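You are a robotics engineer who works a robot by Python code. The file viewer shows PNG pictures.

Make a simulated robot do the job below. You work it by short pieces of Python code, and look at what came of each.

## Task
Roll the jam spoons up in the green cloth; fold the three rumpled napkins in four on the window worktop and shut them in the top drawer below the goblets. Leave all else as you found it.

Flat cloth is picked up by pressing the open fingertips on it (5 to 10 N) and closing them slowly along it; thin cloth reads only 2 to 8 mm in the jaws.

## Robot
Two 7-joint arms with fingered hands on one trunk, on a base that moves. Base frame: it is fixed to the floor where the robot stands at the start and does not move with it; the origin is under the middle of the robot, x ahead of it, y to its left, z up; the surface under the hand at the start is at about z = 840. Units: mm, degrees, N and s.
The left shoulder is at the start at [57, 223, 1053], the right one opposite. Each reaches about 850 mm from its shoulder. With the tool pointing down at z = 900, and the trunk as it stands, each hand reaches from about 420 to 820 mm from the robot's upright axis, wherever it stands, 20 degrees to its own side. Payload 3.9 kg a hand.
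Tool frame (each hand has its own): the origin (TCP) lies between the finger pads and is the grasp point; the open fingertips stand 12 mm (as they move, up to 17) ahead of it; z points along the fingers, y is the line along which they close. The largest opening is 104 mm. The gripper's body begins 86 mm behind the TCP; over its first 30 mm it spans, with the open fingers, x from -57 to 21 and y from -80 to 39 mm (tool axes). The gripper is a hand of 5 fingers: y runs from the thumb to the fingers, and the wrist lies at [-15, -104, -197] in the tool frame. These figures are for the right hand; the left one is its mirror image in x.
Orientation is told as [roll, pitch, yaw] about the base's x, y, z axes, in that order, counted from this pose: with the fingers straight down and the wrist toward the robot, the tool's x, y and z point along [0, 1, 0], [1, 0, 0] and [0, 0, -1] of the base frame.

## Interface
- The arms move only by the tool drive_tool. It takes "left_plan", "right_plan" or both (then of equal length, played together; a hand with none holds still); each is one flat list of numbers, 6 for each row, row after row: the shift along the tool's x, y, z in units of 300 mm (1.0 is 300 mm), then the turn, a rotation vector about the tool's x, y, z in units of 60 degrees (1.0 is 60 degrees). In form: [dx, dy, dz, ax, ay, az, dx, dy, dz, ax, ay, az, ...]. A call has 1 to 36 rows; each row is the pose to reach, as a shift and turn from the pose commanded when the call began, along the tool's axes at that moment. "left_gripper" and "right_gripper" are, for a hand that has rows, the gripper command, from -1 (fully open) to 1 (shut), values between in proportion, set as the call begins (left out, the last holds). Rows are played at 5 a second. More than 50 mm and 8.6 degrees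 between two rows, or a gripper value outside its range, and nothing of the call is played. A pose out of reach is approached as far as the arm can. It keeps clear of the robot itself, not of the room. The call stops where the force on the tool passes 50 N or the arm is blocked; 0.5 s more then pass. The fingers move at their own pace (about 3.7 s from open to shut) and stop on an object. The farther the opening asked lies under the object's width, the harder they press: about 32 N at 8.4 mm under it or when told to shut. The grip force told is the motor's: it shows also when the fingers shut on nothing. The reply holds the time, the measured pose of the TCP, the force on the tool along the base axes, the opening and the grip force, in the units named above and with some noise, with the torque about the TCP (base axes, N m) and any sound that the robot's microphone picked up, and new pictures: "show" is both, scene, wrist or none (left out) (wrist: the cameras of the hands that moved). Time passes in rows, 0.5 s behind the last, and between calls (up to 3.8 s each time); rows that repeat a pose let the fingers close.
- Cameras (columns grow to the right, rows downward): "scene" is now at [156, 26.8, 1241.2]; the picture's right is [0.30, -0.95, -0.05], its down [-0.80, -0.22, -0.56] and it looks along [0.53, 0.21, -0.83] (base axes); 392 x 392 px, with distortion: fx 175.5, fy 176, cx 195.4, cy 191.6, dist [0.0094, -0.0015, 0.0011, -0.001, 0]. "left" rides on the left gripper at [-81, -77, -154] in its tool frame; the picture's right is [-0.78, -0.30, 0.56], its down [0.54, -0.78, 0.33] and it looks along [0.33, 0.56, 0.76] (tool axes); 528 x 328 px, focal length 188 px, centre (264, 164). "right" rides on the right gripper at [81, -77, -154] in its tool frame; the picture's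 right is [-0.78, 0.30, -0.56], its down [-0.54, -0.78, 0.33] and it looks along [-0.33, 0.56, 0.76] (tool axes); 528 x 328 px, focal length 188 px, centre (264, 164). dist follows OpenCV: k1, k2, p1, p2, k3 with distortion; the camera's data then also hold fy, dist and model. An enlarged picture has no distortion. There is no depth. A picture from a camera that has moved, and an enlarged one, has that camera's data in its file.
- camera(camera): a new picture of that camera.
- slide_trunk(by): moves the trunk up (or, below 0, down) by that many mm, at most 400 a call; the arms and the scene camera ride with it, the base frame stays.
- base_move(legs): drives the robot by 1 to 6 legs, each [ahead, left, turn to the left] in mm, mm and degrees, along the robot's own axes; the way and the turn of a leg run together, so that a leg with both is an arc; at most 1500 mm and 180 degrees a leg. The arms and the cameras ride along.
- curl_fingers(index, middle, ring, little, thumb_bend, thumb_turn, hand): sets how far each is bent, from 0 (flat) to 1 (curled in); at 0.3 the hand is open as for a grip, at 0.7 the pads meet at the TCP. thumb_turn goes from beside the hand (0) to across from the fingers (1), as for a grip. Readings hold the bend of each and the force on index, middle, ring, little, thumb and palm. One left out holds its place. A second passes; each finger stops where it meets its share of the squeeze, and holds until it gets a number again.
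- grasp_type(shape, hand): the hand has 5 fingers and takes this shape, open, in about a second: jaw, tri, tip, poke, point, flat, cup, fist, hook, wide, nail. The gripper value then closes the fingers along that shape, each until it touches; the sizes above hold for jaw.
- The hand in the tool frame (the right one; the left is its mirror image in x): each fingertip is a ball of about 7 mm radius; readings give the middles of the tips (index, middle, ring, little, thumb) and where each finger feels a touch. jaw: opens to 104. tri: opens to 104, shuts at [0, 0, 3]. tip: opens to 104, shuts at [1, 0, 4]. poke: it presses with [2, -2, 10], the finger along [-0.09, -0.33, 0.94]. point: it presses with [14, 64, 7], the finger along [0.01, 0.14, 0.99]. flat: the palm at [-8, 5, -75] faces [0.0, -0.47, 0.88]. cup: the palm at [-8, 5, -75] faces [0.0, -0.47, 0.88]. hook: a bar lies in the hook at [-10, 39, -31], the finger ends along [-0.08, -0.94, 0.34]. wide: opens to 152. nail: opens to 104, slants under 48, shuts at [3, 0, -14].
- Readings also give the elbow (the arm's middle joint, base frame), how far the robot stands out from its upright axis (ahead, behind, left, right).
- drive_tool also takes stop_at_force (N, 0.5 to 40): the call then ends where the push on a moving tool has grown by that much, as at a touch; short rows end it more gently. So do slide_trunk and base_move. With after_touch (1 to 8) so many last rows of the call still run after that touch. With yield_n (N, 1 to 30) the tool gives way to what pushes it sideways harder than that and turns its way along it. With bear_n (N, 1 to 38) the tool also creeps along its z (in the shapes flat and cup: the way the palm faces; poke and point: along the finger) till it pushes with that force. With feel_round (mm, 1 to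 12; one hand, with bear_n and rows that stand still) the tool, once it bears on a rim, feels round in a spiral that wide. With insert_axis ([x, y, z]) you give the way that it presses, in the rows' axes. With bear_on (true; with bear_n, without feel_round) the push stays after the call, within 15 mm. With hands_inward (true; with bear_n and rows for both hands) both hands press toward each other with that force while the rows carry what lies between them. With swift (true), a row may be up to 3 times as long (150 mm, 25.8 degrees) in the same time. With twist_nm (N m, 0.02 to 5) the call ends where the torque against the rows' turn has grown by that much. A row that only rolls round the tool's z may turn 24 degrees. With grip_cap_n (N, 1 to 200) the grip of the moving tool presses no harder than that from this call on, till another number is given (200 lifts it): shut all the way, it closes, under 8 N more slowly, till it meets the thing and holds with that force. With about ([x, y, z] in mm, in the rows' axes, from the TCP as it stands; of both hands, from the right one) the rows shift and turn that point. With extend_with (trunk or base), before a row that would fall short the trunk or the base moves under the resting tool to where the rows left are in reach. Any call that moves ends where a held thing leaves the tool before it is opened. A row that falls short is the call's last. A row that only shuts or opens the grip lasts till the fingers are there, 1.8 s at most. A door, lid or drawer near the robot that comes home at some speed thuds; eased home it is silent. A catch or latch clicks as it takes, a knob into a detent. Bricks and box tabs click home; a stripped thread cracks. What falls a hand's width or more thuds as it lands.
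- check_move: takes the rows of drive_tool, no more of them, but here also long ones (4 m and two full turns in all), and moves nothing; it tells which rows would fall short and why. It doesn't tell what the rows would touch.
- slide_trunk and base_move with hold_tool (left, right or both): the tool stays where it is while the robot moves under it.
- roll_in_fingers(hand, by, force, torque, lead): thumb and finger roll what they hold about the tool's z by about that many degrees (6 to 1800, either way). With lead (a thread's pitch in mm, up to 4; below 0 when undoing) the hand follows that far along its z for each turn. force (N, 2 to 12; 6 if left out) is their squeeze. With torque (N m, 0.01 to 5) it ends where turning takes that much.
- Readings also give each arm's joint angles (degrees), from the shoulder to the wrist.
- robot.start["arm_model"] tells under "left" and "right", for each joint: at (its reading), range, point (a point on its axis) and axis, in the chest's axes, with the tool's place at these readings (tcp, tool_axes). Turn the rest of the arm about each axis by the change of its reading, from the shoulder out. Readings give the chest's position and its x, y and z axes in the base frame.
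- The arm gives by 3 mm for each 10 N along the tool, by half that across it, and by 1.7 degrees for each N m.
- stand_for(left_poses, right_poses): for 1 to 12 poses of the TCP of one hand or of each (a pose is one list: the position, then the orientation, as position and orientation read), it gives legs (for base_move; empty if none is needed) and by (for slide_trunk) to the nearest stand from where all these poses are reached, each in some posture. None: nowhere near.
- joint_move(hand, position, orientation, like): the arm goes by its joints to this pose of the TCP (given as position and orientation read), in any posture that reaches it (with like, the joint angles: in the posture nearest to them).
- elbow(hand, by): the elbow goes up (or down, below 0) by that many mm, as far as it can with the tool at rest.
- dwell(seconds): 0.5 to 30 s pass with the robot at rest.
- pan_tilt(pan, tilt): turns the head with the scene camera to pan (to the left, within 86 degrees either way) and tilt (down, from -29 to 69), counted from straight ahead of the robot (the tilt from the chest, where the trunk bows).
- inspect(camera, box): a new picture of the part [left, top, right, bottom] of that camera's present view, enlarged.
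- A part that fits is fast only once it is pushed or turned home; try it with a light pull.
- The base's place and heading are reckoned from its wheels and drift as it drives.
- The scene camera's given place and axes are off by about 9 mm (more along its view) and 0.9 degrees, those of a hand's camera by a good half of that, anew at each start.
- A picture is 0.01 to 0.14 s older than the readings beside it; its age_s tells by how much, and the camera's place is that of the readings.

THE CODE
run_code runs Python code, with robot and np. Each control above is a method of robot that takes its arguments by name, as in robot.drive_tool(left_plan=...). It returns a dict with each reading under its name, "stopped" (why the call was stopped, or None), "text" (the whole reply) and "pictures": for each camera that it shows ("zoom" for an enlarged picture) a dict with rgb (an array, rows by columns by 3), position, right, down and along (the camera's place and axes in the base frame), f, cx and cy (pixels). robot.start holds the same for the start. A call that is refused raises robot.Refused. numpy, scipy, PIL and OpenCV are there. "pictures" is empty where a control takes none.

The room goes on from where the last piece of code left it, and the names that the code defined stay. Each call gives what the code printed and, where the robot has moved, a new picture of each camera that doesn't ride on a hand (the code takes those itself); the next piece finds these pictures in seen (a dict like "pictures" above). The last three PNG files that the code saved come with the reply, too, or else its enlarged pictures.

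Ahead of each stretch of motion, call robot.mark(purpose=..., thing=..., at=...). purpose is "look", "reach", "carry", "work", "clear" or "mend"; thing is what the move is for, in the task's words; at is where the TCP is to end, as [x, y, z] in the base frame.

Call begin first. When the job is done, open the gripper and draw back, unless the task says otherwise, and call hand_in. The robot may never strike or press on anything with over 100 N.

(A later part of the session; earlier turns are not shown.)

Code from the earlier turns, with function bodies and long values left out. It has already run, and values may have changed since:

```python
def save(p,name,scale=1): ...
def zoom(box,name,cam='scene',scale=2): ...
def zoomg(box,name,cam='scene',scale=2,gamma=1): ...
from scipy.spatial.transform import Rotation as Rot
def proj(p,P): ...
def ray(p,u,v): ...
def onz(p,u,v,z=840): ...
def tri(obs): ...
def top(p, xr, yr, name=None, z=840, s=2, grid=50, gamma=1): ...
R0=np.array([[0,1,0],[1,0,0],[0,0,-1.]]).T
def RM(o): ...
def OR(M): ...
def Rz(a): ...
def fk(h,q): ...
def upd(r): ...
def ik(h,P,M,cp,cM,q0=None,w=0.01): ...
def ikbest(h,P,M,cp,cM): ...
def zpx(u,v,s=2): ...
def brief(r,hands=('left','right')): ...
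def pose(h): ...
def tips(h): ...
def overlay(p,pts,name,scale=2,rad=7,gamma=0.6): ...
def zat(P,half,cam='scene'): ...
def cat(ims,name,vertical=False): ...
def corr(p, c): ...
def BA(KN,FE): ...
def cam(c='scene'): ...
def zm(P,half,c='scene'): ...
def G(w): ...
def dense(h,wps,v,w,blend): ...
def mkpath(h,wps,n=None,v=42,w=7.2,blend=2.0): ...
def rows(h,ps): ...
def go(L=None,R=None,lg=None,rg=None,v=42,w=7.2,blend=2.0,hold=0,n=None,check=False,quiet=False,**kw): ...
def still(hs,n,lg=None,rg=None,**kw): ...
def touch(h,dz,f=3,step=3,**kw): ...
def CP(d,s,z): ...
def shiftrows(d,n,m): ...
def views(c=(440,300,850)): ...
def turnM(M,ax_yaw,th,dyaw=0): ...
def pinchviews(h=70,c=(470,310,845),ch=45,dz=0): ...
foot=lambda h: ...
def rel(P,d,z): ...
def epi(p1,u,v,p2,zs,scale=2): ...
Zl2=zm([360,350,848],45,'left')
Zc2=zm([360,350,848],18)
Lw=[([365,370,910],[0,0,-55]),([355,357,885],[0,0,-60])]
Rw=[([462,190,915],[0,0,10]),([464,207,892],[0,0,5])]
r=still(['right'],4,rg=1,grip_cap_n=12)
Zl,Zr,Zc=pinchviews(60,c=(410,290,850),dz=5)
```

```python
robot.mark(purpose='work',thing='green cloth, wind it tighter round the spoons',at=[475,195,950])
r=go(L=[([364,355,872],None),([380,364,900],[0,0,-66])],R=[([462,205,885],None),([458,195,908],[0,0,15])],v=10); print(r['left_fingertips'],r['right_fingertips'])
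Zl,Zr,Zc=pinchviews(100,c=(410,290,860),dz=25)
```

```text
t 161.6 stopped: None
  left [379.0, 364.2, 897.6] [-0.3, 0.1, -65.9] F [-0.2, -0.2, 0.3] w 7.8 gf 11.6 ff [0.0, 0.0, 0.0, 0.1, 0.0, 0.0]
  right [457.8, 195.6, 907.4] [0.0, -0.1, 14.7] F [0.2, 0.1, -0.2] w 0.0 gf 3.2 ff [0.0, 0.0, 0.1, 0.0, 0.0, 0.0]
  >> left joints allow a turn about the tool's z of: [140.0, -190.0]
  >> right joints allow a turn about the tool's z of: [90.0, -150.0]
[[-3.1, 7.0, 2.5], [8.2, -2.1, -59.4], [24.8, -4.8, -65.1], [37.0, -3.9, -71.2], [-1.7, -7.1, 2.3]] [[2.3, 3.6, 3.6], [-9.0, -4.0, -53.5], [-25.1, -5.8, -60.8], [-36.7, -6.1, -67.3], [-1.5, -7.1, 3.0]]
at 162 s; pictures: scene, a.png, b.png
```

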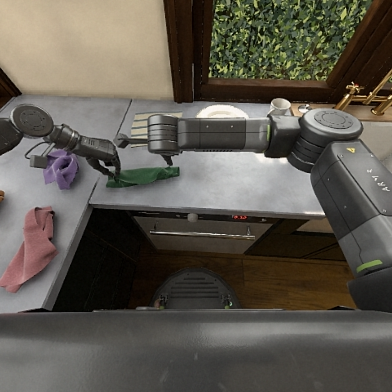

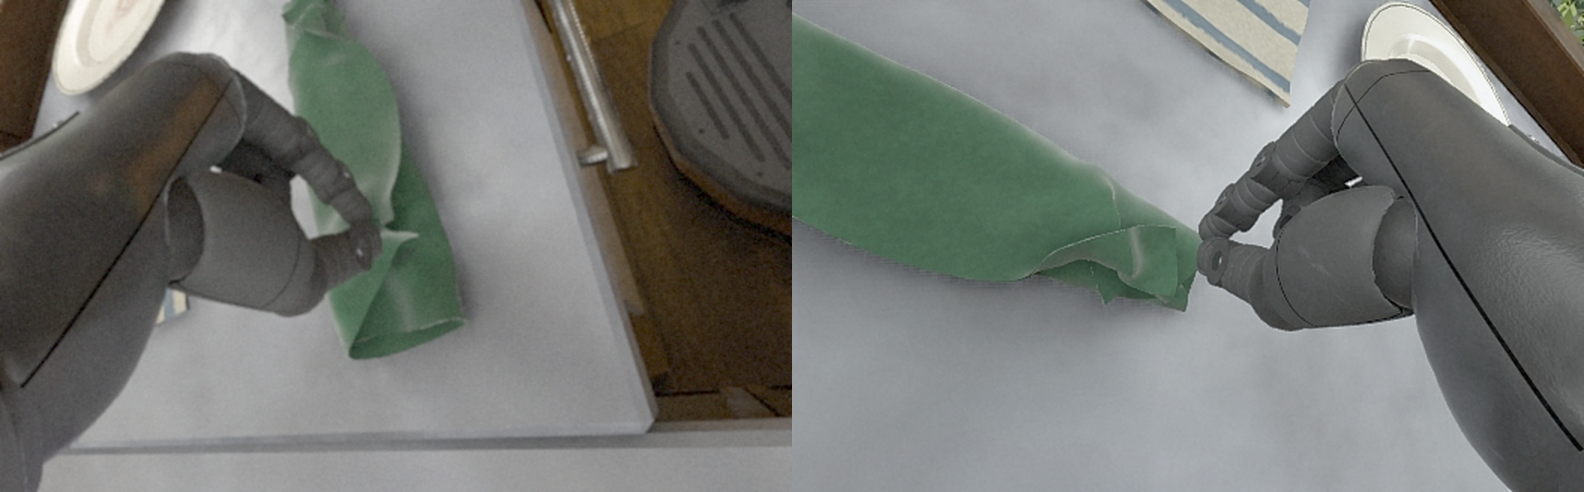

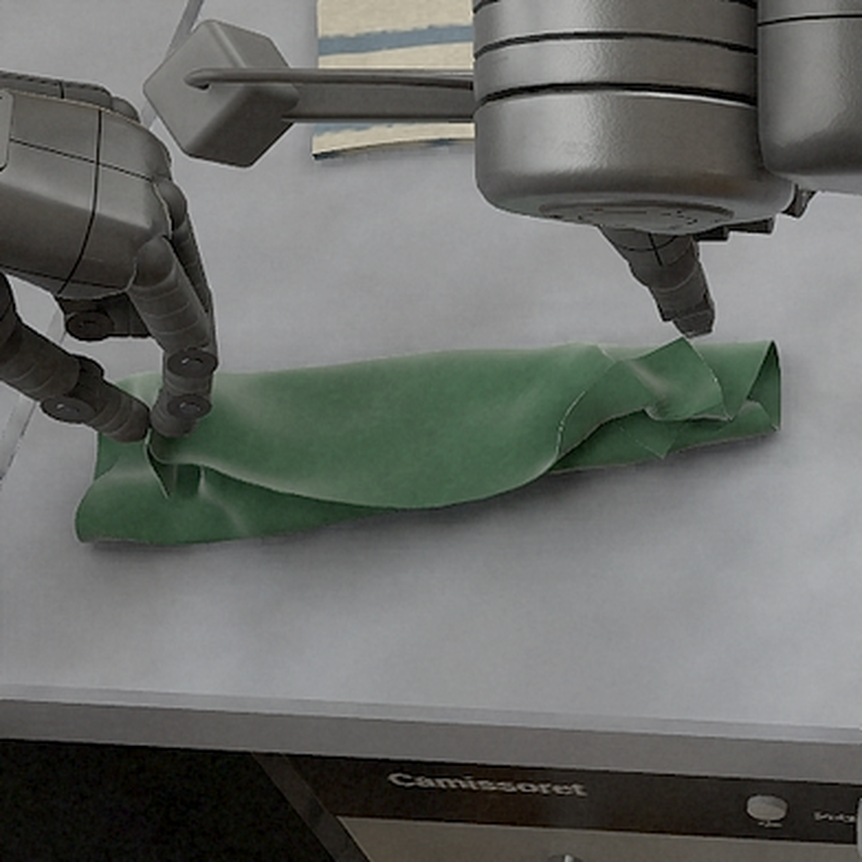

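```python
c=[450,215,865]
Zr=zm(c,36,'right'); Zl=zm(c,30,'left'); Zc=zm(c,16)
overlay(Zr,[],'a.png',2,gamma=.5); overlay(Zl,[],'b.png',2,gamma=.5); overlay(Zc,[],'c.png',2,gamma=.5)
```

```text
at 162 s; pictures: a.png, b.png, c.png
```

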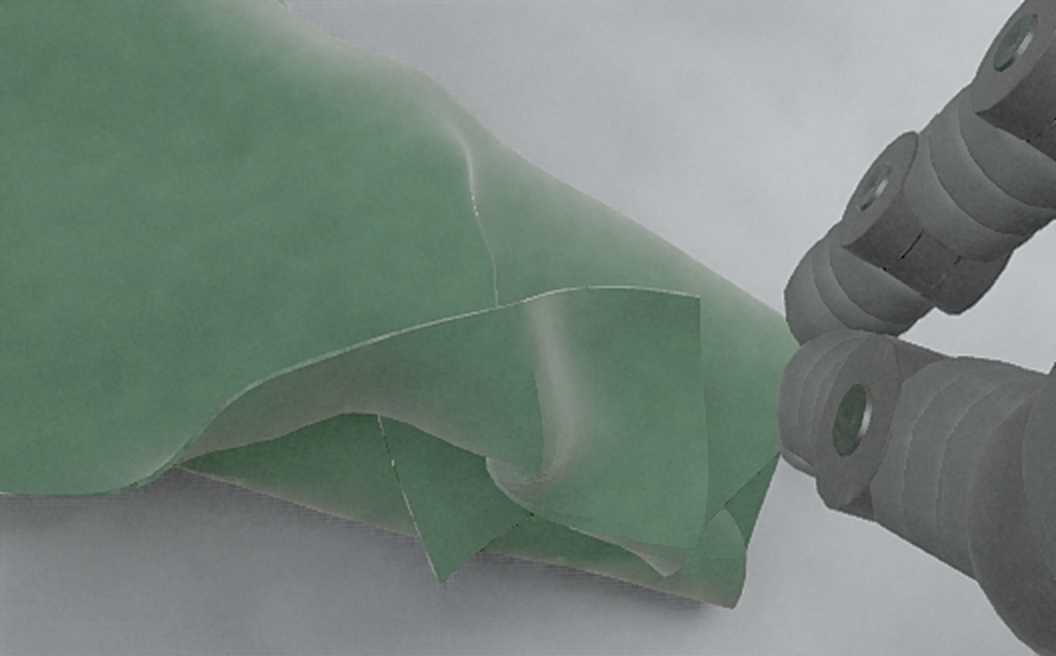

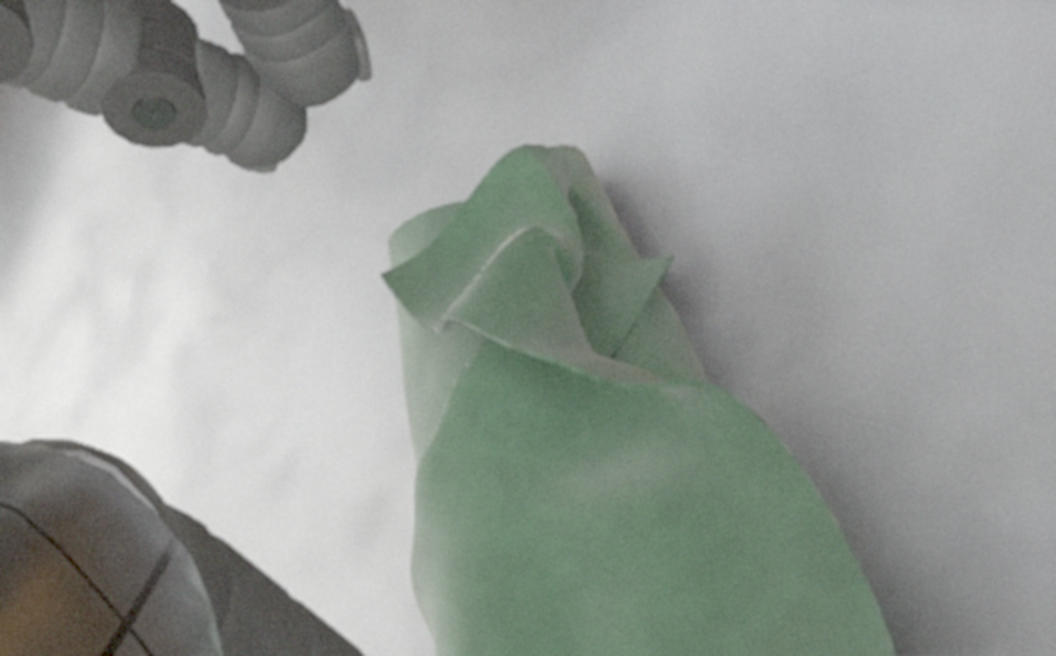

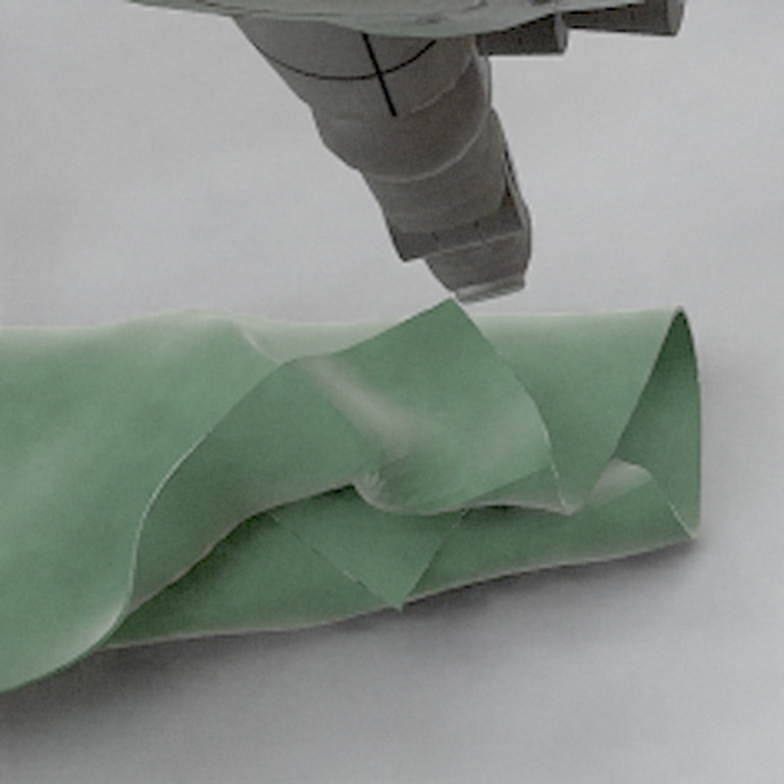

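```python
def curve3(pa,ptsa,pb,polyb,sa=2,sb=2,zr=(835,1300)):
    # points of a curve in picture a, matched to a polyline in picture b along the ray
    poly=np.array([zpx(*q,sb) for q in polyb]); T=np.concatenate([np.linspace(poly[i],poly[i+1],40) for i in range(len(poly)-1)])
    out=[]
    for q in ptsa:
        d=ray(pa,*zpx(*q,sa)); X=pa['position']+np.arange(60,900,.5)[:,None]*d; X=X[(X[:,2]>zr[0])&(X[:,2]<zr[1])]
        D=np.linalg.norm(proj(pb,X)[:,None]-T[None],axis=2).min(1); out.append((X[D.argmin()],round(D.min(),1)))
    return out
print('corner',tri([(Zr,*zpx(699,297)),(Zl,*zpx(383,274)),(Zc,*zpx(452,298))]))
for o in curve3(Zr,[(620,288),(545,293),(450,318),(350,348),(250,388),(195,440)],Zl,[(383,274),(438,330),(445,320),(500,345),(600,380),(715,388)],zr=(845,900)): print(o)
for o in curve3(Zr,[(620,288),(545,293),(450,318),(350,348),(250,388),(195,440)],Zc,[(452,298),(350,350),(290,362),(220,420),(160,490),(135,550),(128,610)],zr=(845,900)): print(o)
```

```text
corner (array([467.1, 204.3, 872.3]), [0.4905184506104932, 0.2992333079965899, 0.2723676124601729])
(array([459.2, 213.5, 873.5]), np.float64(0.1))
(array([451.8, 220.2, 873.6]), np.float64(0.4))
(array([442. , 226.6, 872.5]), np.float64(0.4))
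(array([432.1, 232.6, 871.1]), np.float64(0.3))
(array([422.5, 237.4, 868.4]), np.float64(0.5))
(array([416.1, 237.4, 863.4]), np.float64(0.4))
(array([461. , 212.7, 870. ]), np.float64(0.5))
(array([452. , 220.1, 873.2]), np.float64(0.2))
(array([441. , 226.9, 874.8]), np.float64(0.5))
(array([431.9, 232.6, 871.5]), np.float64(0.5))
(array([423.4, 237.1, 865.5]), np.float64(0.5))
(array([416.2, 237.3, 862.9]), np.float64(0.3))
at 162 s; pictures: none, as the robot has not moved
```

```python
robot.mark(purpose='mend',thing='green cloth, right corner',at=[446.7,214.5,876])
o=[0,22,46]
Rw=[([452,219,900],o),([449,217,876],o)]
go(R=Rw,check=True)
r=go(R=Rw,v=[12,10],w=6,rg=G(24),stop_at_force=4); print(tips('right')[[0,4]])
Zr=zm(pose('right')[0],45,'right'); overlay(Zr,[],'a.png',2,gamma=.5)
Zc=zm(pose('right')[0],16); overlay(Zc,[],'b.png',2,gamma=.5)
Zl=zm(pose('right')[0],30,'left'); overlay(Zl,[],'c.png',2,gamma=.5)
```

```text
8 rows; every row is in reach
right fingertips at the last pose, as now bent (base frame): [[449.0, 221.0, 871.0], [467.0, 222.0, 927.0], [479.0, 212.0, 935.0], [488.0, 205.0, 941.0], [445.0, 211.0, 876.0]]
t 164.7 stopped: None
  right [449.1, 217.4, 875.9] [0.1, 21.7, 46.2] F [0.6, -0.3, 0.6] w 25.9 gf 0.0 ff [0.0, 0.0, 0.0, 0.0, 0.1, 0.0]
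  >> right joints allow a turn about the tool's z of: [70.0, -70.0]
[[461.1 229.3 865.5]
 [435.7 203.9 880.7]]
at 165 s; pictures: scene, a.png, b.png, c.png
```

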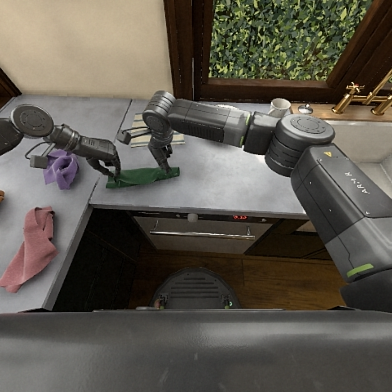

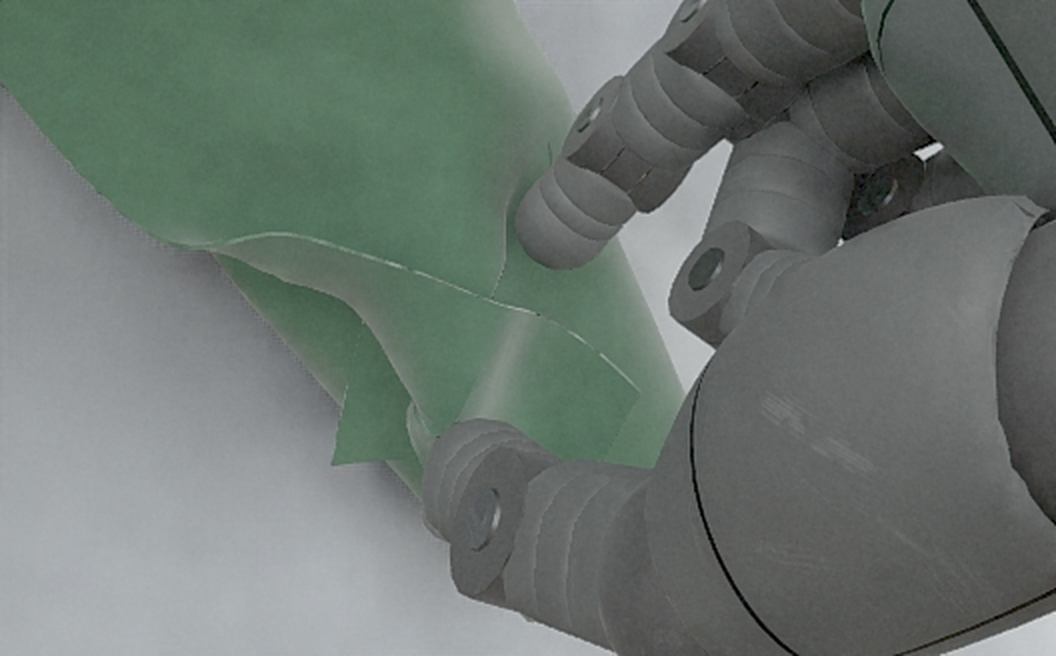

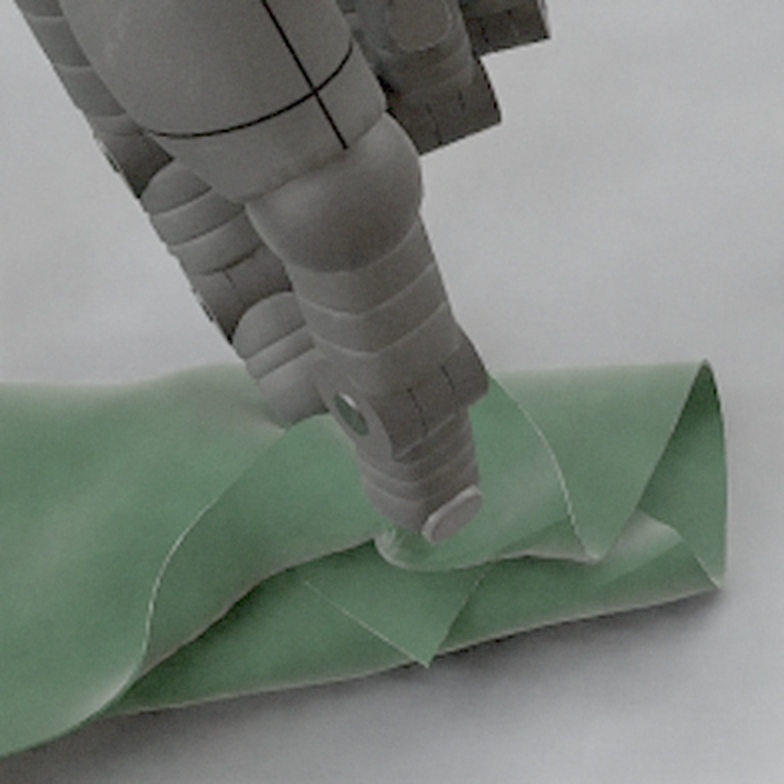

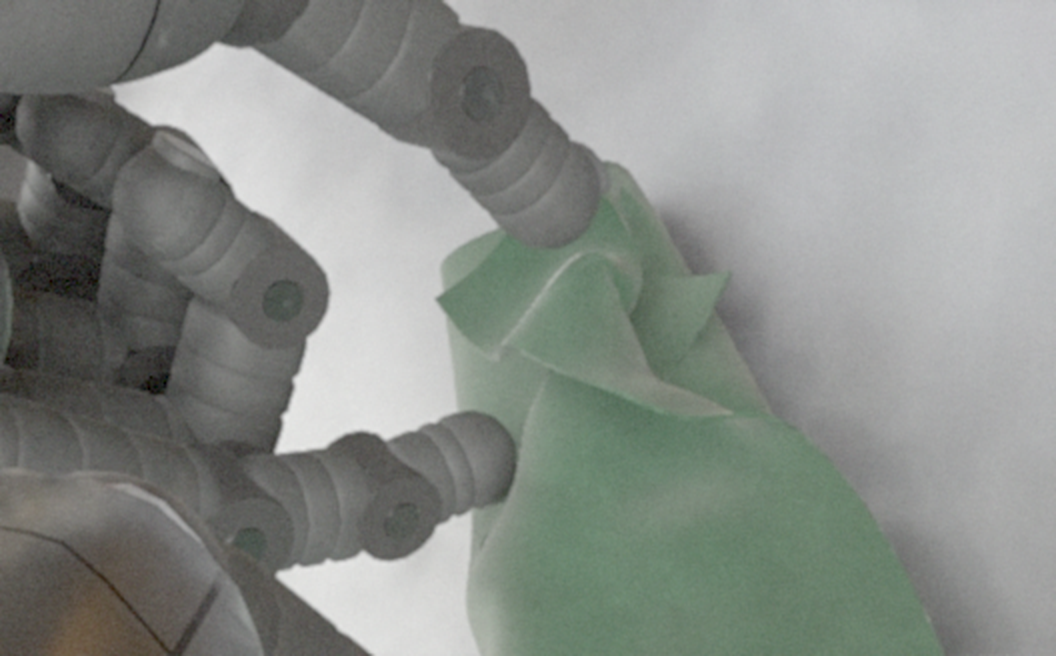

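```python
r=go(R=[([445,213.5,876],None)],v=2,blend=1,hold=2,rg=1,grip_cap_n=12); print(r['right_fingertips'])
robot.mark(purpose='work',thing='green cloth, wind it tighter round the spoons',at=[462,198,935])
r=go(L=[([398,372,928],[0,0,-69])],R=[([446,206,900],[0,12,38]),([458,197,930],[0,0,25])],v=10); print(r['left_fingertips'],r['right_fingertips'])
Zl,Zr,Zc=pinchviews(120,c=(420,290,870),dz=45)
```

```text
t 167.3 stopped: None
  right [445.4, 213.1, 875.9] [0.1, 21.7, 46.2] F [0.6, -0.2, 0.6] w 0.0 gf 11.7 ff [0.0, 0.1, 0.0, 0.0, 0.1, 0.1]
  >> left_mean force: [-0.25, -0.31, 0.16]
  >> right_mean force: [0.57, -0.24, 0.55]
  >> right joints allow a turn about the tool's z of: [70.0, -70.0]
[[2.2, 2.0, 3.5], [-9.0, -3.7, -54.8], [-24.6, -6.0, -62.8], [-35.7, -6.8, -69.0], [0.6, -8.6, 3.8]]
t 169.3 stopped: None
  left [398.8, 371.3, 927.8] [0.3, 0.0, -69.1] F [-0.1, -0.3, 0.1] w 7.8 gf 11.6 ff [0.0, 0.1, 0.0, 0.0, 0.0, 0.0]
  right [458.3, 197.6, 930.7] [-0.1, -0.1, 24.9] F [0.1, 0.0, -0.2] w 0.0 gf 12.2 ff [0.1, 0.0, 0.0, 0.0, 0.0, 0.0]
  >> left joints allow a turn about the tool's z of: [130.0, -200.0]
  >> right joints allow a turn about the tool's z of: [100.0, -140.0]
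[[-3.1, 7.0, 2.5], [8.2, -2.1, -59.4], [24.8, -4.8, -65.1], [37.0, -3.9, -71.2], [-1.7, -7.1, 2.3]] [[2.2, 2.0, 3.5], [-8.8, -3.0, -58.7], [-25.2, -4.3, -65.3], [-37.3, -4.9, -70.8], [-1.5, -9.1, 3.5]]
at 169 s; pictures: scene, a.png, b.png
```

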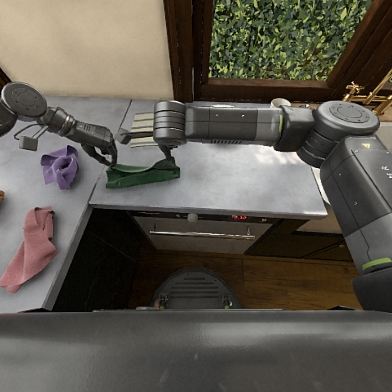

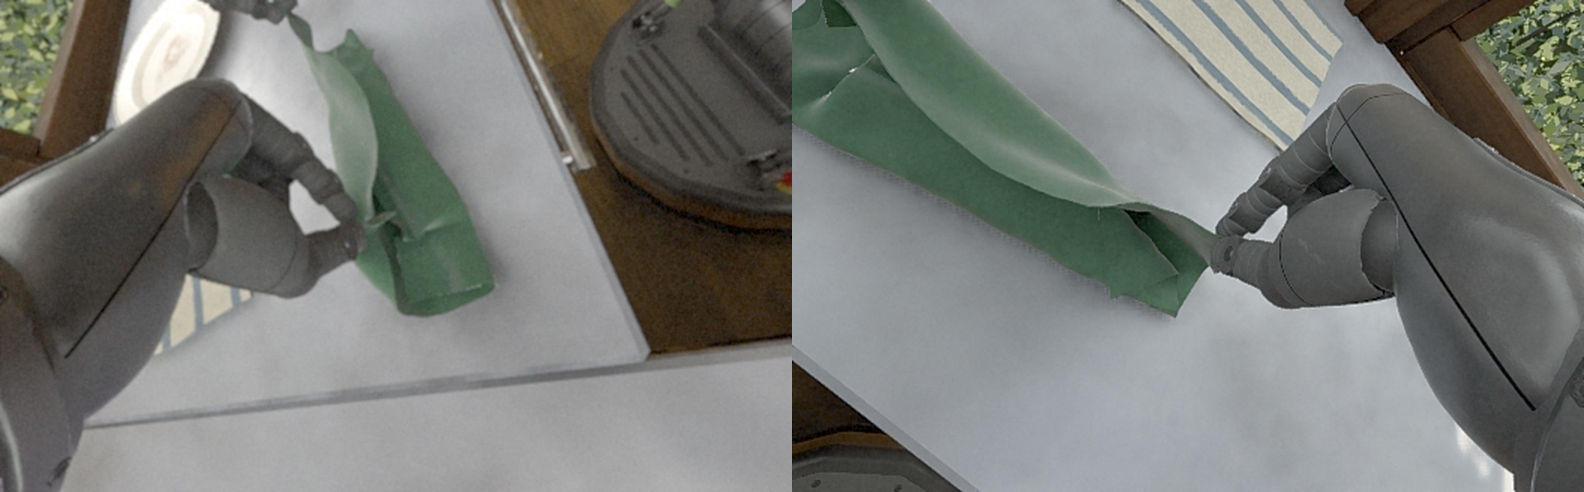

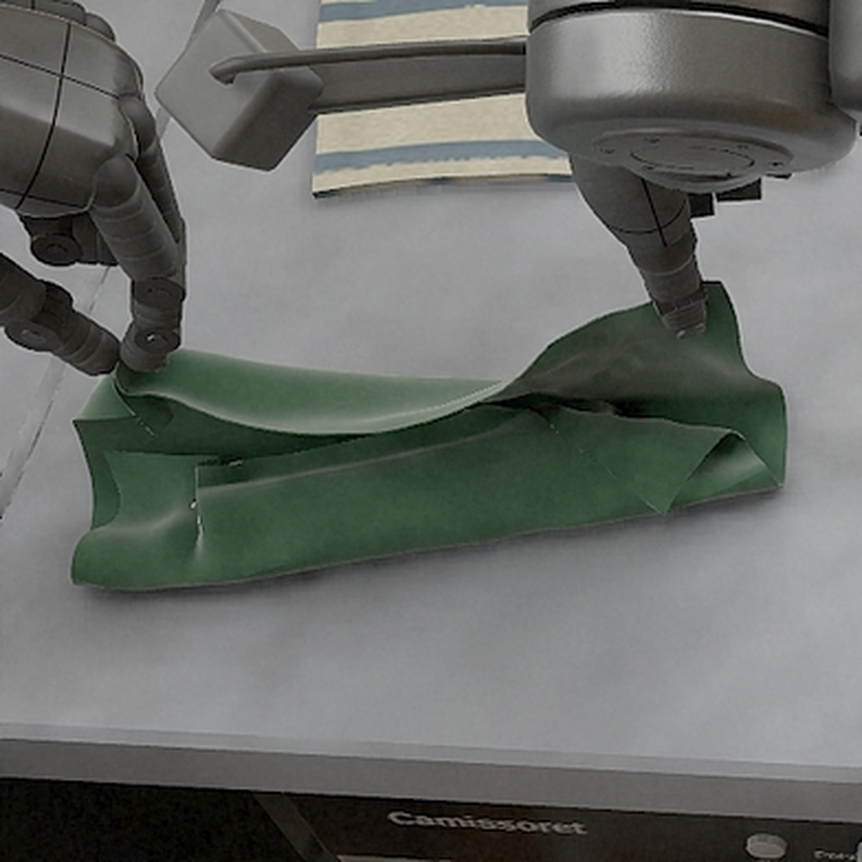

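```python
r=go(L=[([391,374,956],None)],R=[([458,191,957],None)],v=6)
Zl,Zr,Zc=pinchviews(120,c=(420,290,875),dz=70)
top(Zc,(320,520),(140,480),'c.png',z=850,s=3,grid=20,gamma=.55)
```

```text
t 171.2 stopped: None
  left [390.3, 373.8, 956.2] [0.2, 0.0, -69.1] F [0.0, -0.7, -0.1] w 7.8 gf 12.0 ff [0.0, 0.0, 0.0, 0.0, 0.0, 0.1]
  right [458.0, 190.5, 957.2] [-0.2, -0.1, 25.0] F [0.1, 0.2, -0.2] w 0.0 gf 11.9 ff [0.0, 0.1, 0.1, 0.0, 0.0, 0.1]
  >> left joints allow a turn about the tool's z of: [130.0, -200.0]
  >> right joints allow a turn about the tool's z of: [100.0, -150.0]
at 171 s; pictures: scene, a.png, b.png, c.png
```

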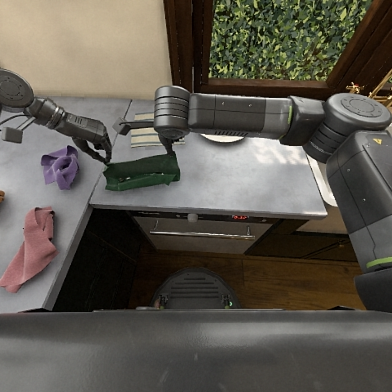

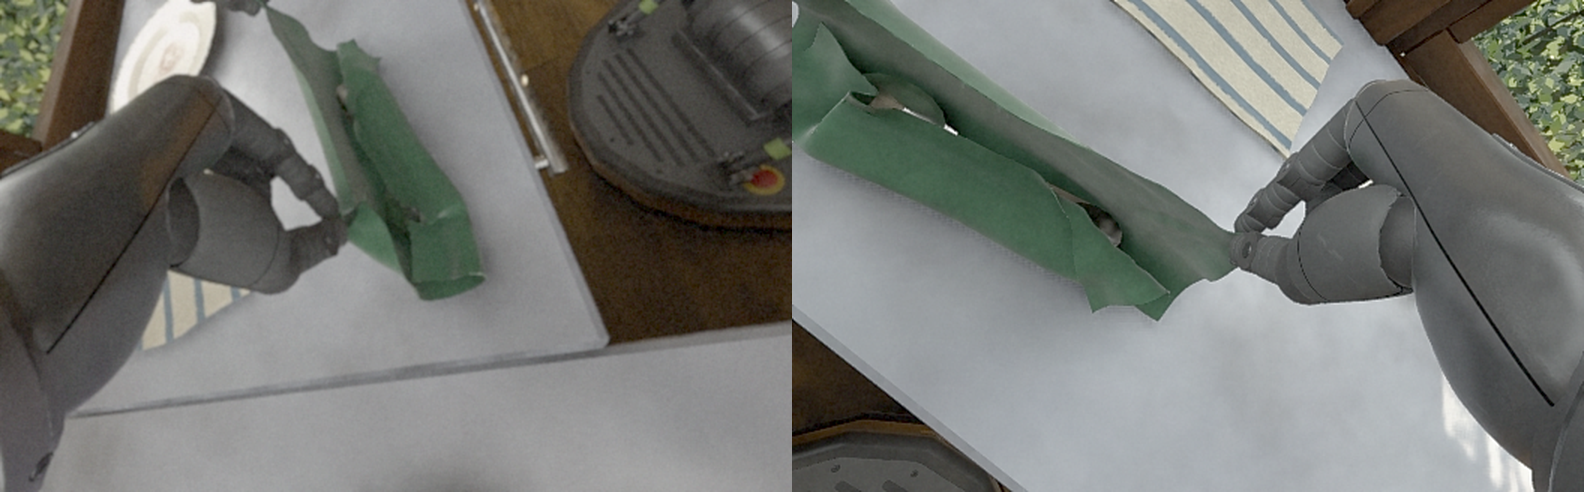

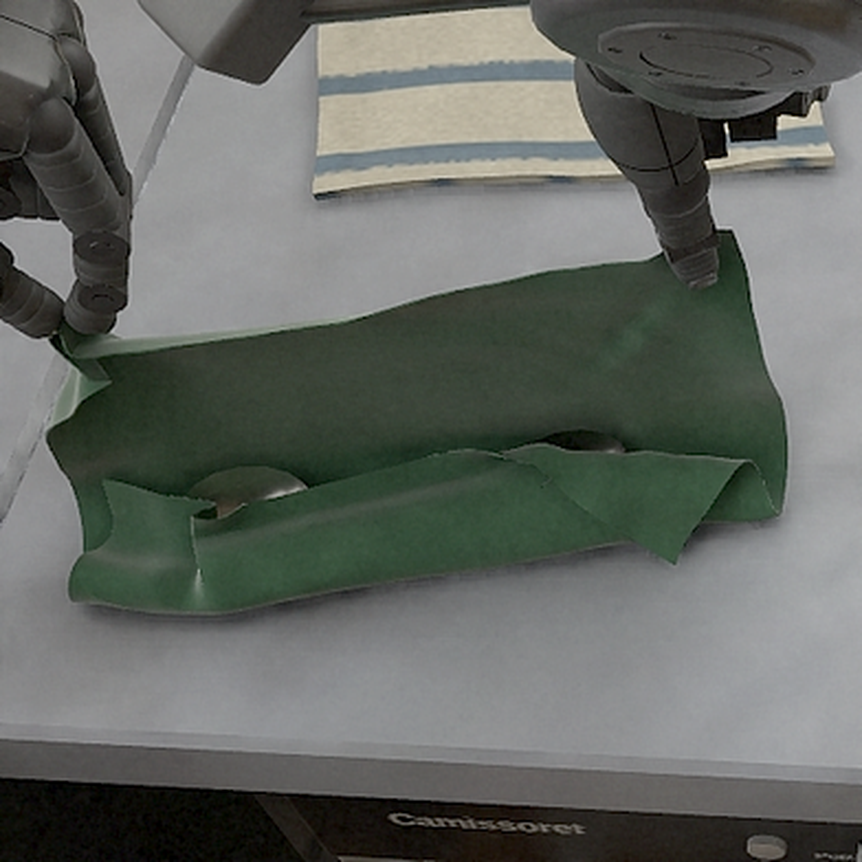

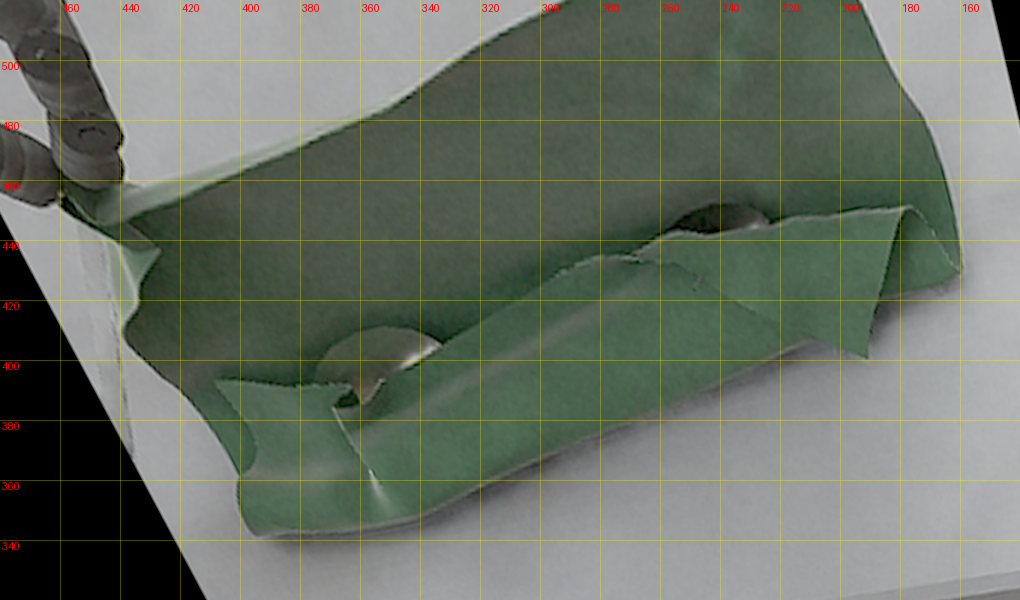

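```python
u=-Rz(22)@[1,0,0]
PL,PR=pose('left')[0],pose('right')[0]
def at(P,d,z): return np.r_[(P+d*u)[:2],z]
Lw=[(at(PL,38,946),None),(at(PL,68,914),None),(at(PL,77,882),None),(at(PL,77,862),None)]
Rw=[(at(PR,38,946),[0,-8,24]),(at(PR,68,914),[0,-17,23]),(at(PR,77,882),[0,-25,22]),(at(PR,77,863),[0,-25,22])]
go(L=Lw,R=Rw,v=14,check=True)
r=go(L=Lw,R=Rw,v=14); print(r['right_elbow'])
Zl,Zr,Zc=pinchviews(120,c=(390,280,850),dz=0)
top(Zc,(290,490),(120,460),'c.png',z=850,s=3,grid=20,gamma=.55)
```

```text
12 rows; every row is in reach
left fingertips at the last pose, as now bent (base frame): [[319.0, 338.0, 859.0], [325.0, 350.0, 921.0], [340.0, 359.0, 927.0], [352.0, 363.0, 933.0], [314.0, 352.0, 860.0]]
right fingertips at the last pose, as now bent (base frame): [[388.0, 165.0, 860.0], [364.0, 143.0, 914.0], [366.0, 127.0, 920.0], [368.0, 115.0, 925.0], [380.0, 159.0, 855.0]]
t 174.1 stopped: None
  left [318.4, 345.9, 861.8] [0.2, 0.0, -69.1] F [0.0, -0.6, 0.3] w 6.8 gf 12.0 ff [0.1, 0.0, 0.0, 0.0, 0.0, 0.0]
  right [385.6, 161.9, 862.8] [0.0, -24.5, 21.8] F [-0.1, 0.6, -0.3] w 0.0 gf 12.0 ff [0.0, 0.1, 0.0, 0.0, 0.1, 0.0]
  >> left joints allow a turn about the tool's z of: [150.0, -180.0]
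  >> right joints allow a turn about the tool's z of: [30.0, -170.0]
[384.0, -168.0, 1072.0]
at 174 s; pictures: scene, a.png, b.png, c.png
```

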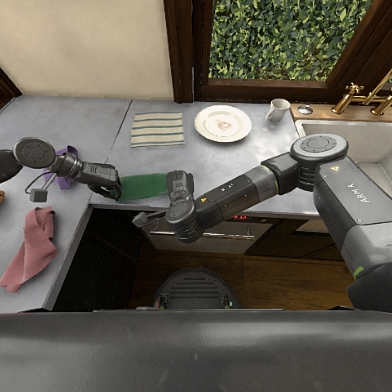

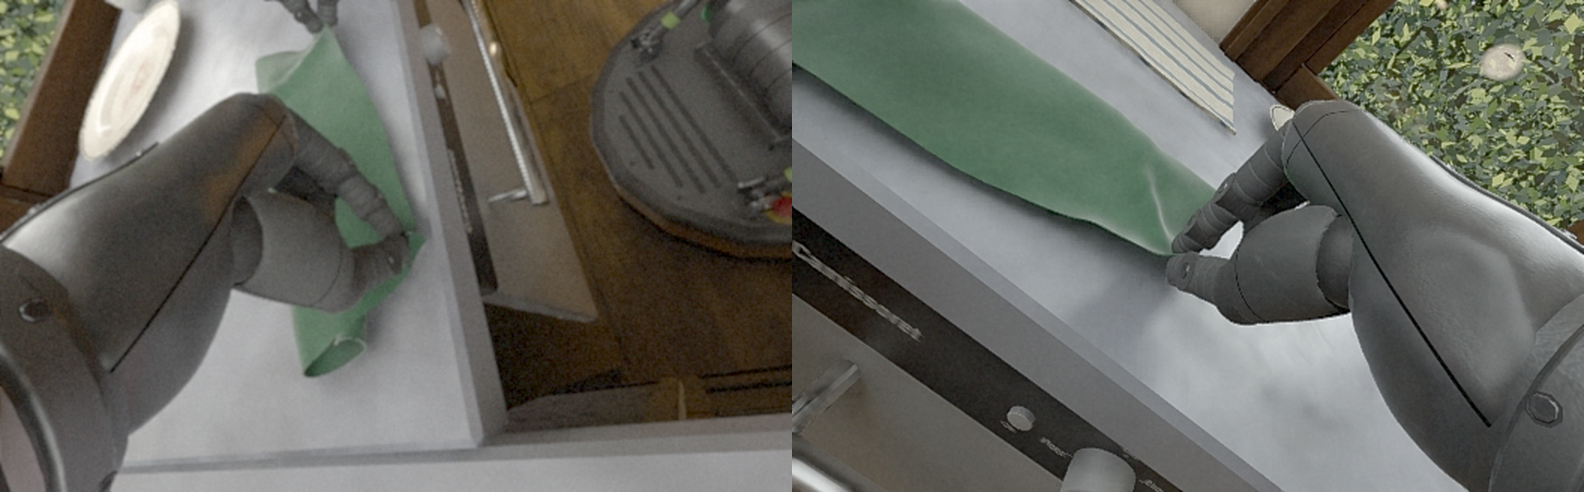

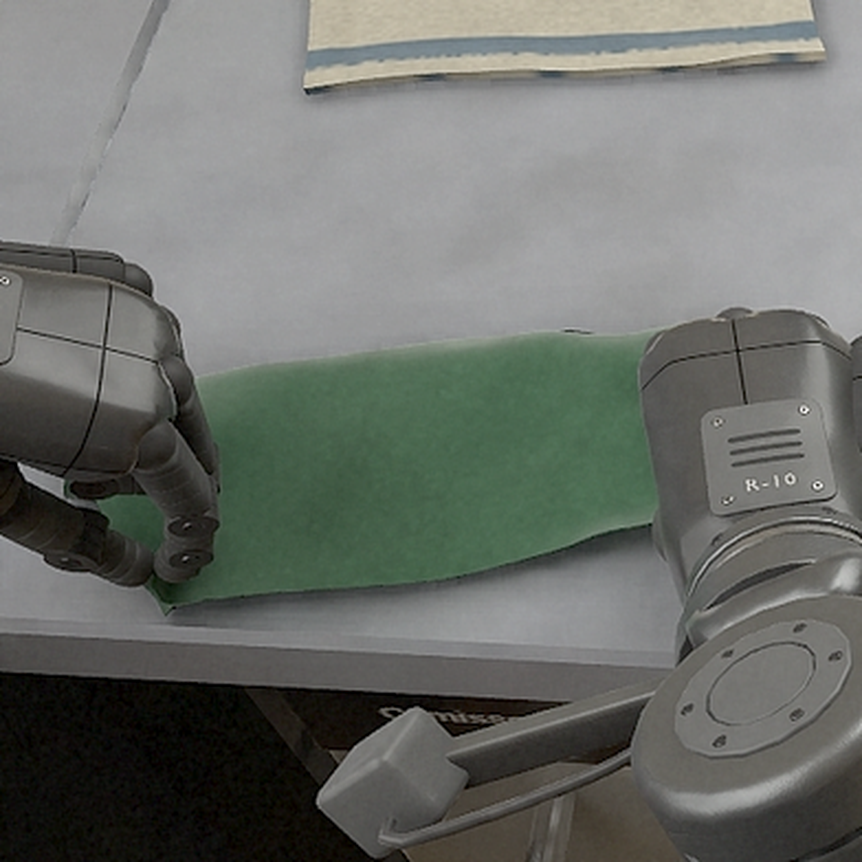

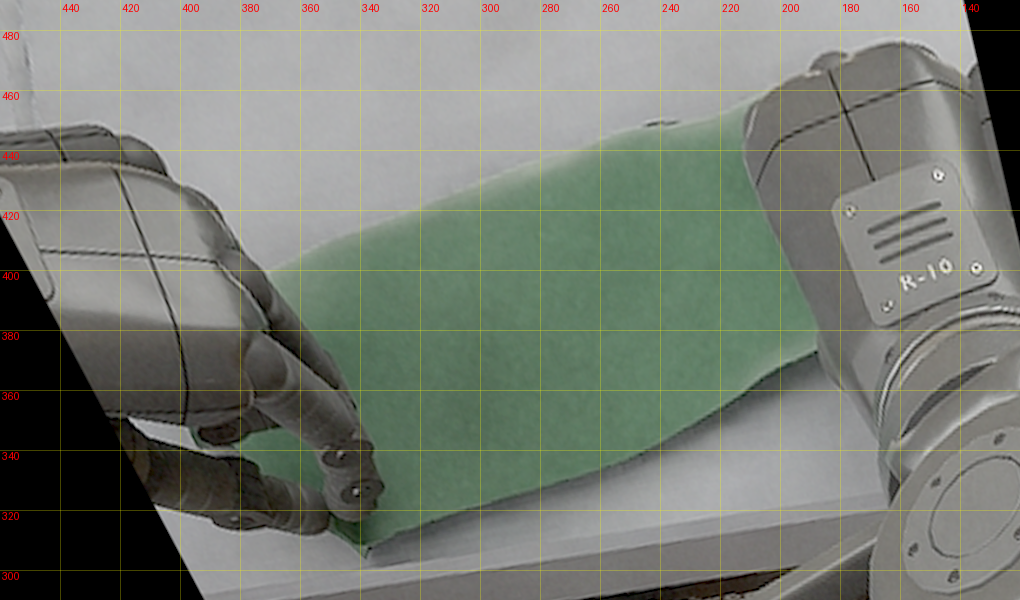

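```python
robot.mark(purpose='clear',thing='green cloth',at=[400,150,920])
PL,PR=pose('left')[0],pose('right')[0]
r=go(L=[(PL+[-3,7,0],None)],R=[(PR+[-2,-1,2],None)],v=3,blend=1,hold=1,lg=G(24),rg=G(20),quiet=True)
r=go(L=[(PL+[-8,16,35],None),([350,420,925],[0,0,-15])],R=[(PR+[-16,-12,25],None),([425,110,925],[0,0,35])],v=[18,35])
if r['stopped']: r=go(L=[([350,420,925],[0,0,-15])],R=[([425,110,925],[0,0,35])],v=35)
Zl,Zr,Zc=views((390,280,850)); top(Zc,(290,490),(120,460),'c.png',z=850,s=3,grid=20,gamma=.55)
```

```text
t 178.6 stopped: None
  left [350.6, 419.1, 925.0] [0.0, 0.1, -15.4] F [-0.1, -0.2, 0.4] w 24.6 gf 0.1 ff [0.0, 0.0, 0.1, 0.0, 0.1, 0.0]
  right [424.8, 109.8, 924.9] [0.2, -0.1, 34.9] F [0.1, 0.0, 0.0] w 21.6 gf 0.1 ff [0.0, 0.0, 0.0, 0.0, 0.0, 0.0]
  >> left joints allow a turn about the tool's z of: [180.0, -140.0]
  >> right joints allow a turn about the tool's z of: [110.0, -220.0]
at 179 s; pictures: scene, a.png, b.png, c.png
```

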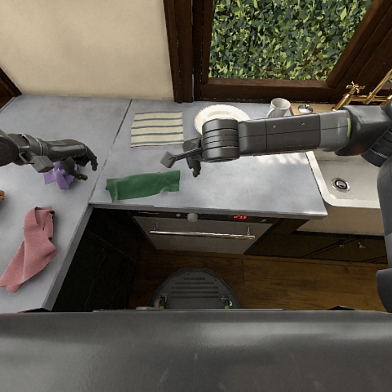

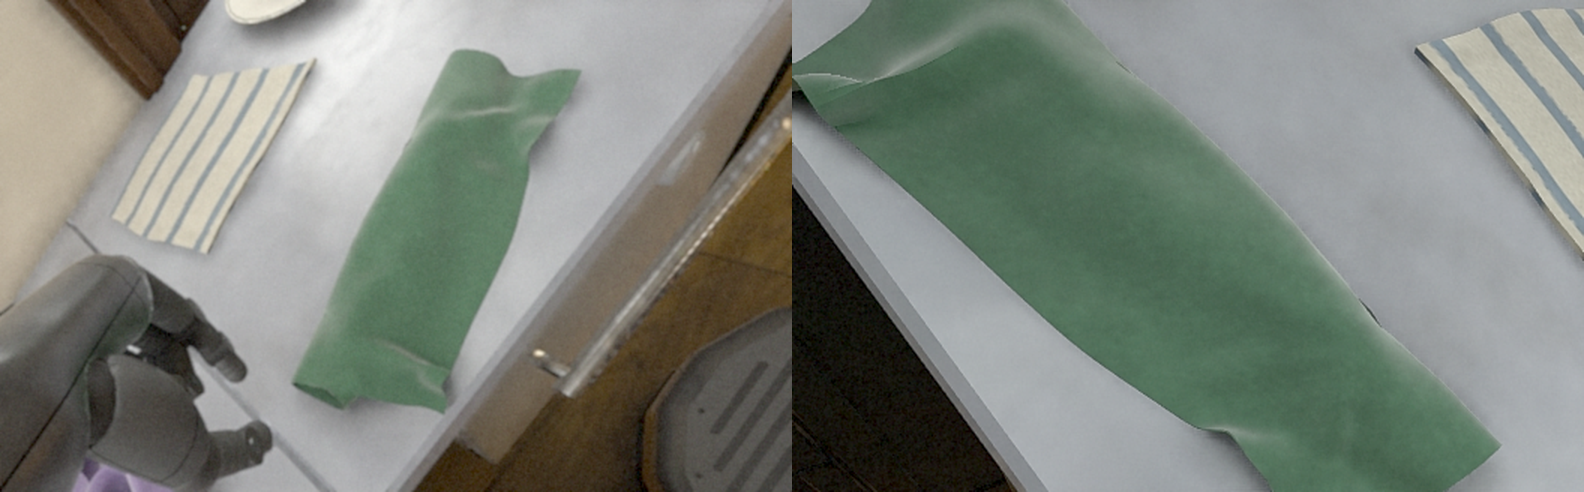

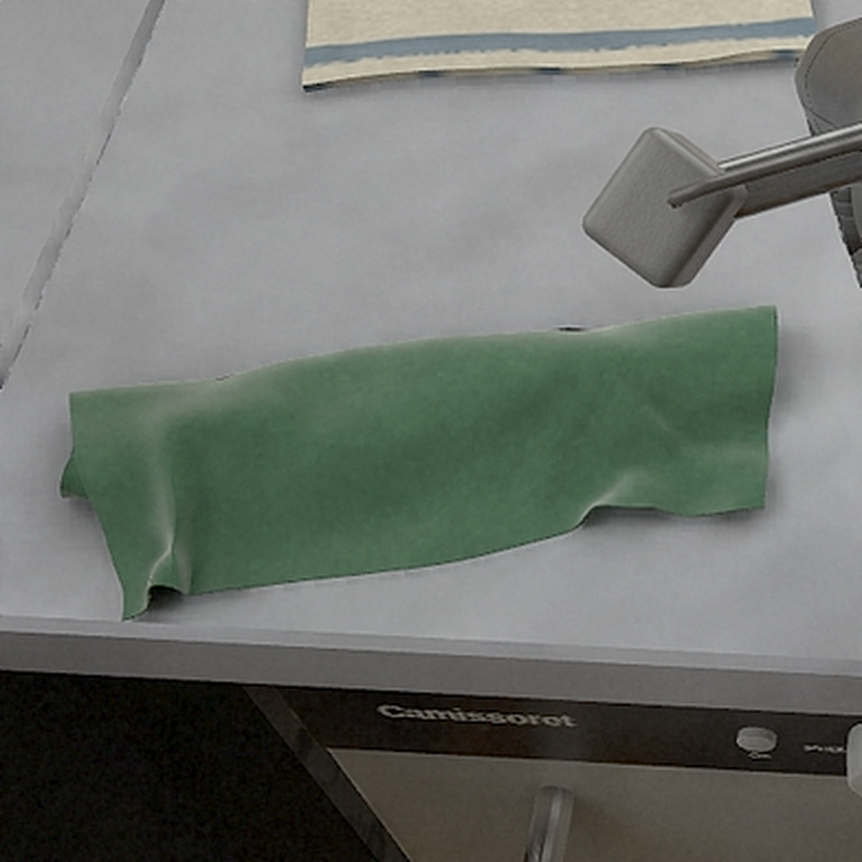

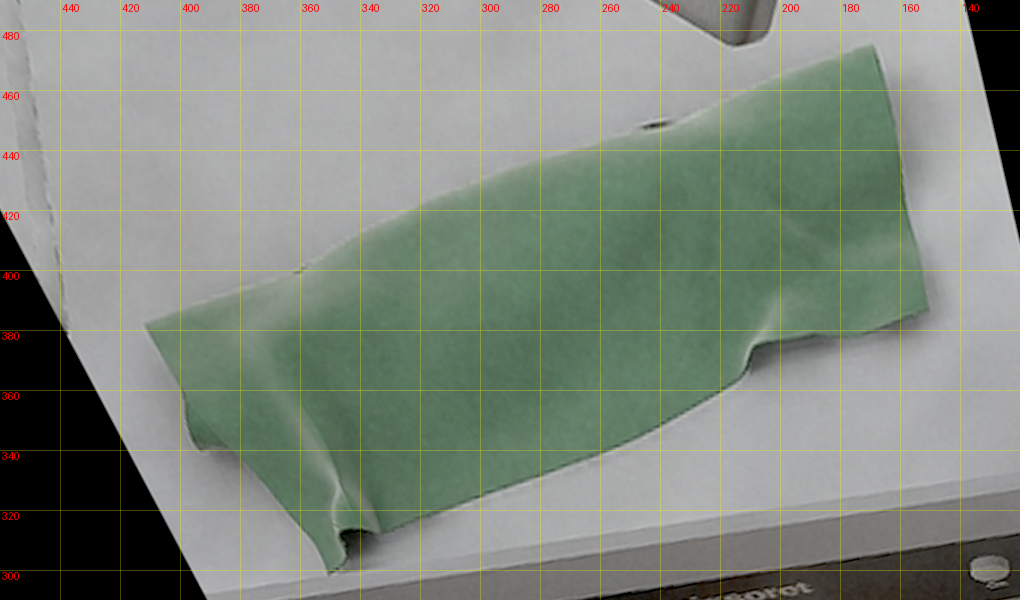

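```python
def HM(yaw,pitch=0,lean=0): return Rz(yaw)@Rot.from_euler('y',pitch,degrees=True).as_matrix()@Rot.from_euler('x',lean,degrees=True).as_matrix()@R0
robot.mark(purpose='reach',thing='ends of the roll in the green cloth',at=[438,200,855])
upd(robot.grasp_type(shape='tri',hand='left')); upd(robot.grasp_type(shape='tri',hand='right'))
GL=np.array([367,385.4,0]); GR=np.array([438,200.4,0]); ax=Rz(21)@[0,1,0]; fw=Rz(21)@[1,0,0]
Lw=[(GL+5*ax+[0,0,900],HM(21,0,-8)),(GL+[0,0,878],HM(21,0,-8))]
Rw=[(GR-5*ax+[0,0,900],HM(21,0,8)),(GR+[0,0,878],HM(21,0,8))]
go(L=Lw+[(GL+[0,0,856],None),(GL+80*fw+[0,0,905],HM(21,-45,-8)),(GL+15*fw+[0,0,866],HM(21,-45,-8))],R=Rw+[(GR+[0,0,856],None),(GR+80*fw+[0,0,905],HM(21,-45,8)),(GR+15*fw+[0,0,866],HM(21,-45,8))],check=True)
r=go(L=Lw,R=Rw,v=[20,10],lg=G(56),rg=G(56),hold=1); print(r['left_fingertips'],r['right_fingertips']); print(tips('left'),tips('right'))
Zl,Zr,Zc=pinchviews(100,c=(400,285,850),dz=25)
ft3=lambda h,z:[np.r_[t[:2],z] for t in tips(h)[[0,1,4]]]
cat([overlay(Zl,ft3('left',850),None,1.5),overlay(Zr,ft3('right',850),None,1.5)],'a.png')
```

```text
17 rows; every row is in reach
left fingertips at the last pose, as now bent (base frame): [[424.0, 398.0, 906.0], [421.0, 415.0, 904.0], [331.0, 406.0, 898.0], [323.0, 416.0, 900.0], [344.0, 376.0, 823.0]]
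right fingertips at the last pose, as now bent (base frame): [[489.0, 229.0, 906.0], [496.0, 213.0, 902.0], [425.0, 161.0, 898.0], [426.0, 147.0, 900.0], [415.0, 192.0, 823.0]]
t 183.0 stopped: None
  left [367.8, 385.8, 877.5] [-8.0, -0.1, 21.0] F [0.0, -0.2, 0.3] w 56.2 gf 0.0 ff [0.0, 0.0, 0.0, 0.0, 0.0, 0.0]
  right [438.3, 200.5, 877.6] [7.9, -0.2, 21.5] F [0.1, 0.0, 0.1] w 55.6 gf 0.1 ff [0.0, 0.1, 0.0, 0.0, 0.1, 0.0]
  >> left joints allow a turn about the tool's z of: [220.0, -110.0]
  >> right joints allow a turn about the tool's z of: [120.0, -50.0]
[[-7.8, 34.6, 4.2], [9.2, 35.2, 4.4], [25.3, -6.6, -56.4], [35.3, -7.8, -62.1], [0.1, -36.0, 3.0]] [[9.3, 35.0, 4.9], [-8.2, 35.0, 3.8], [-25.3, -7.3, -55.2], [-37.3, -7.8, -61.9], [0.0, -36.0, 2.6]]
[[403.1 390.4 874.5]
 [397.6 406.4 871.9]
 [349.8 414.1 929.8]
 [344.8 423.7 934.1]
 [334.3 372.6 874.5]] [[467.3 222.5 874.1]
 [473.7 206.3 872.8]
 [443.3 167.4 928.8]
 [447.5 155.3 933.8]
 [404.7 187.6 874.9]]
at 183 s; pictures: scene, b.png, a.png
```

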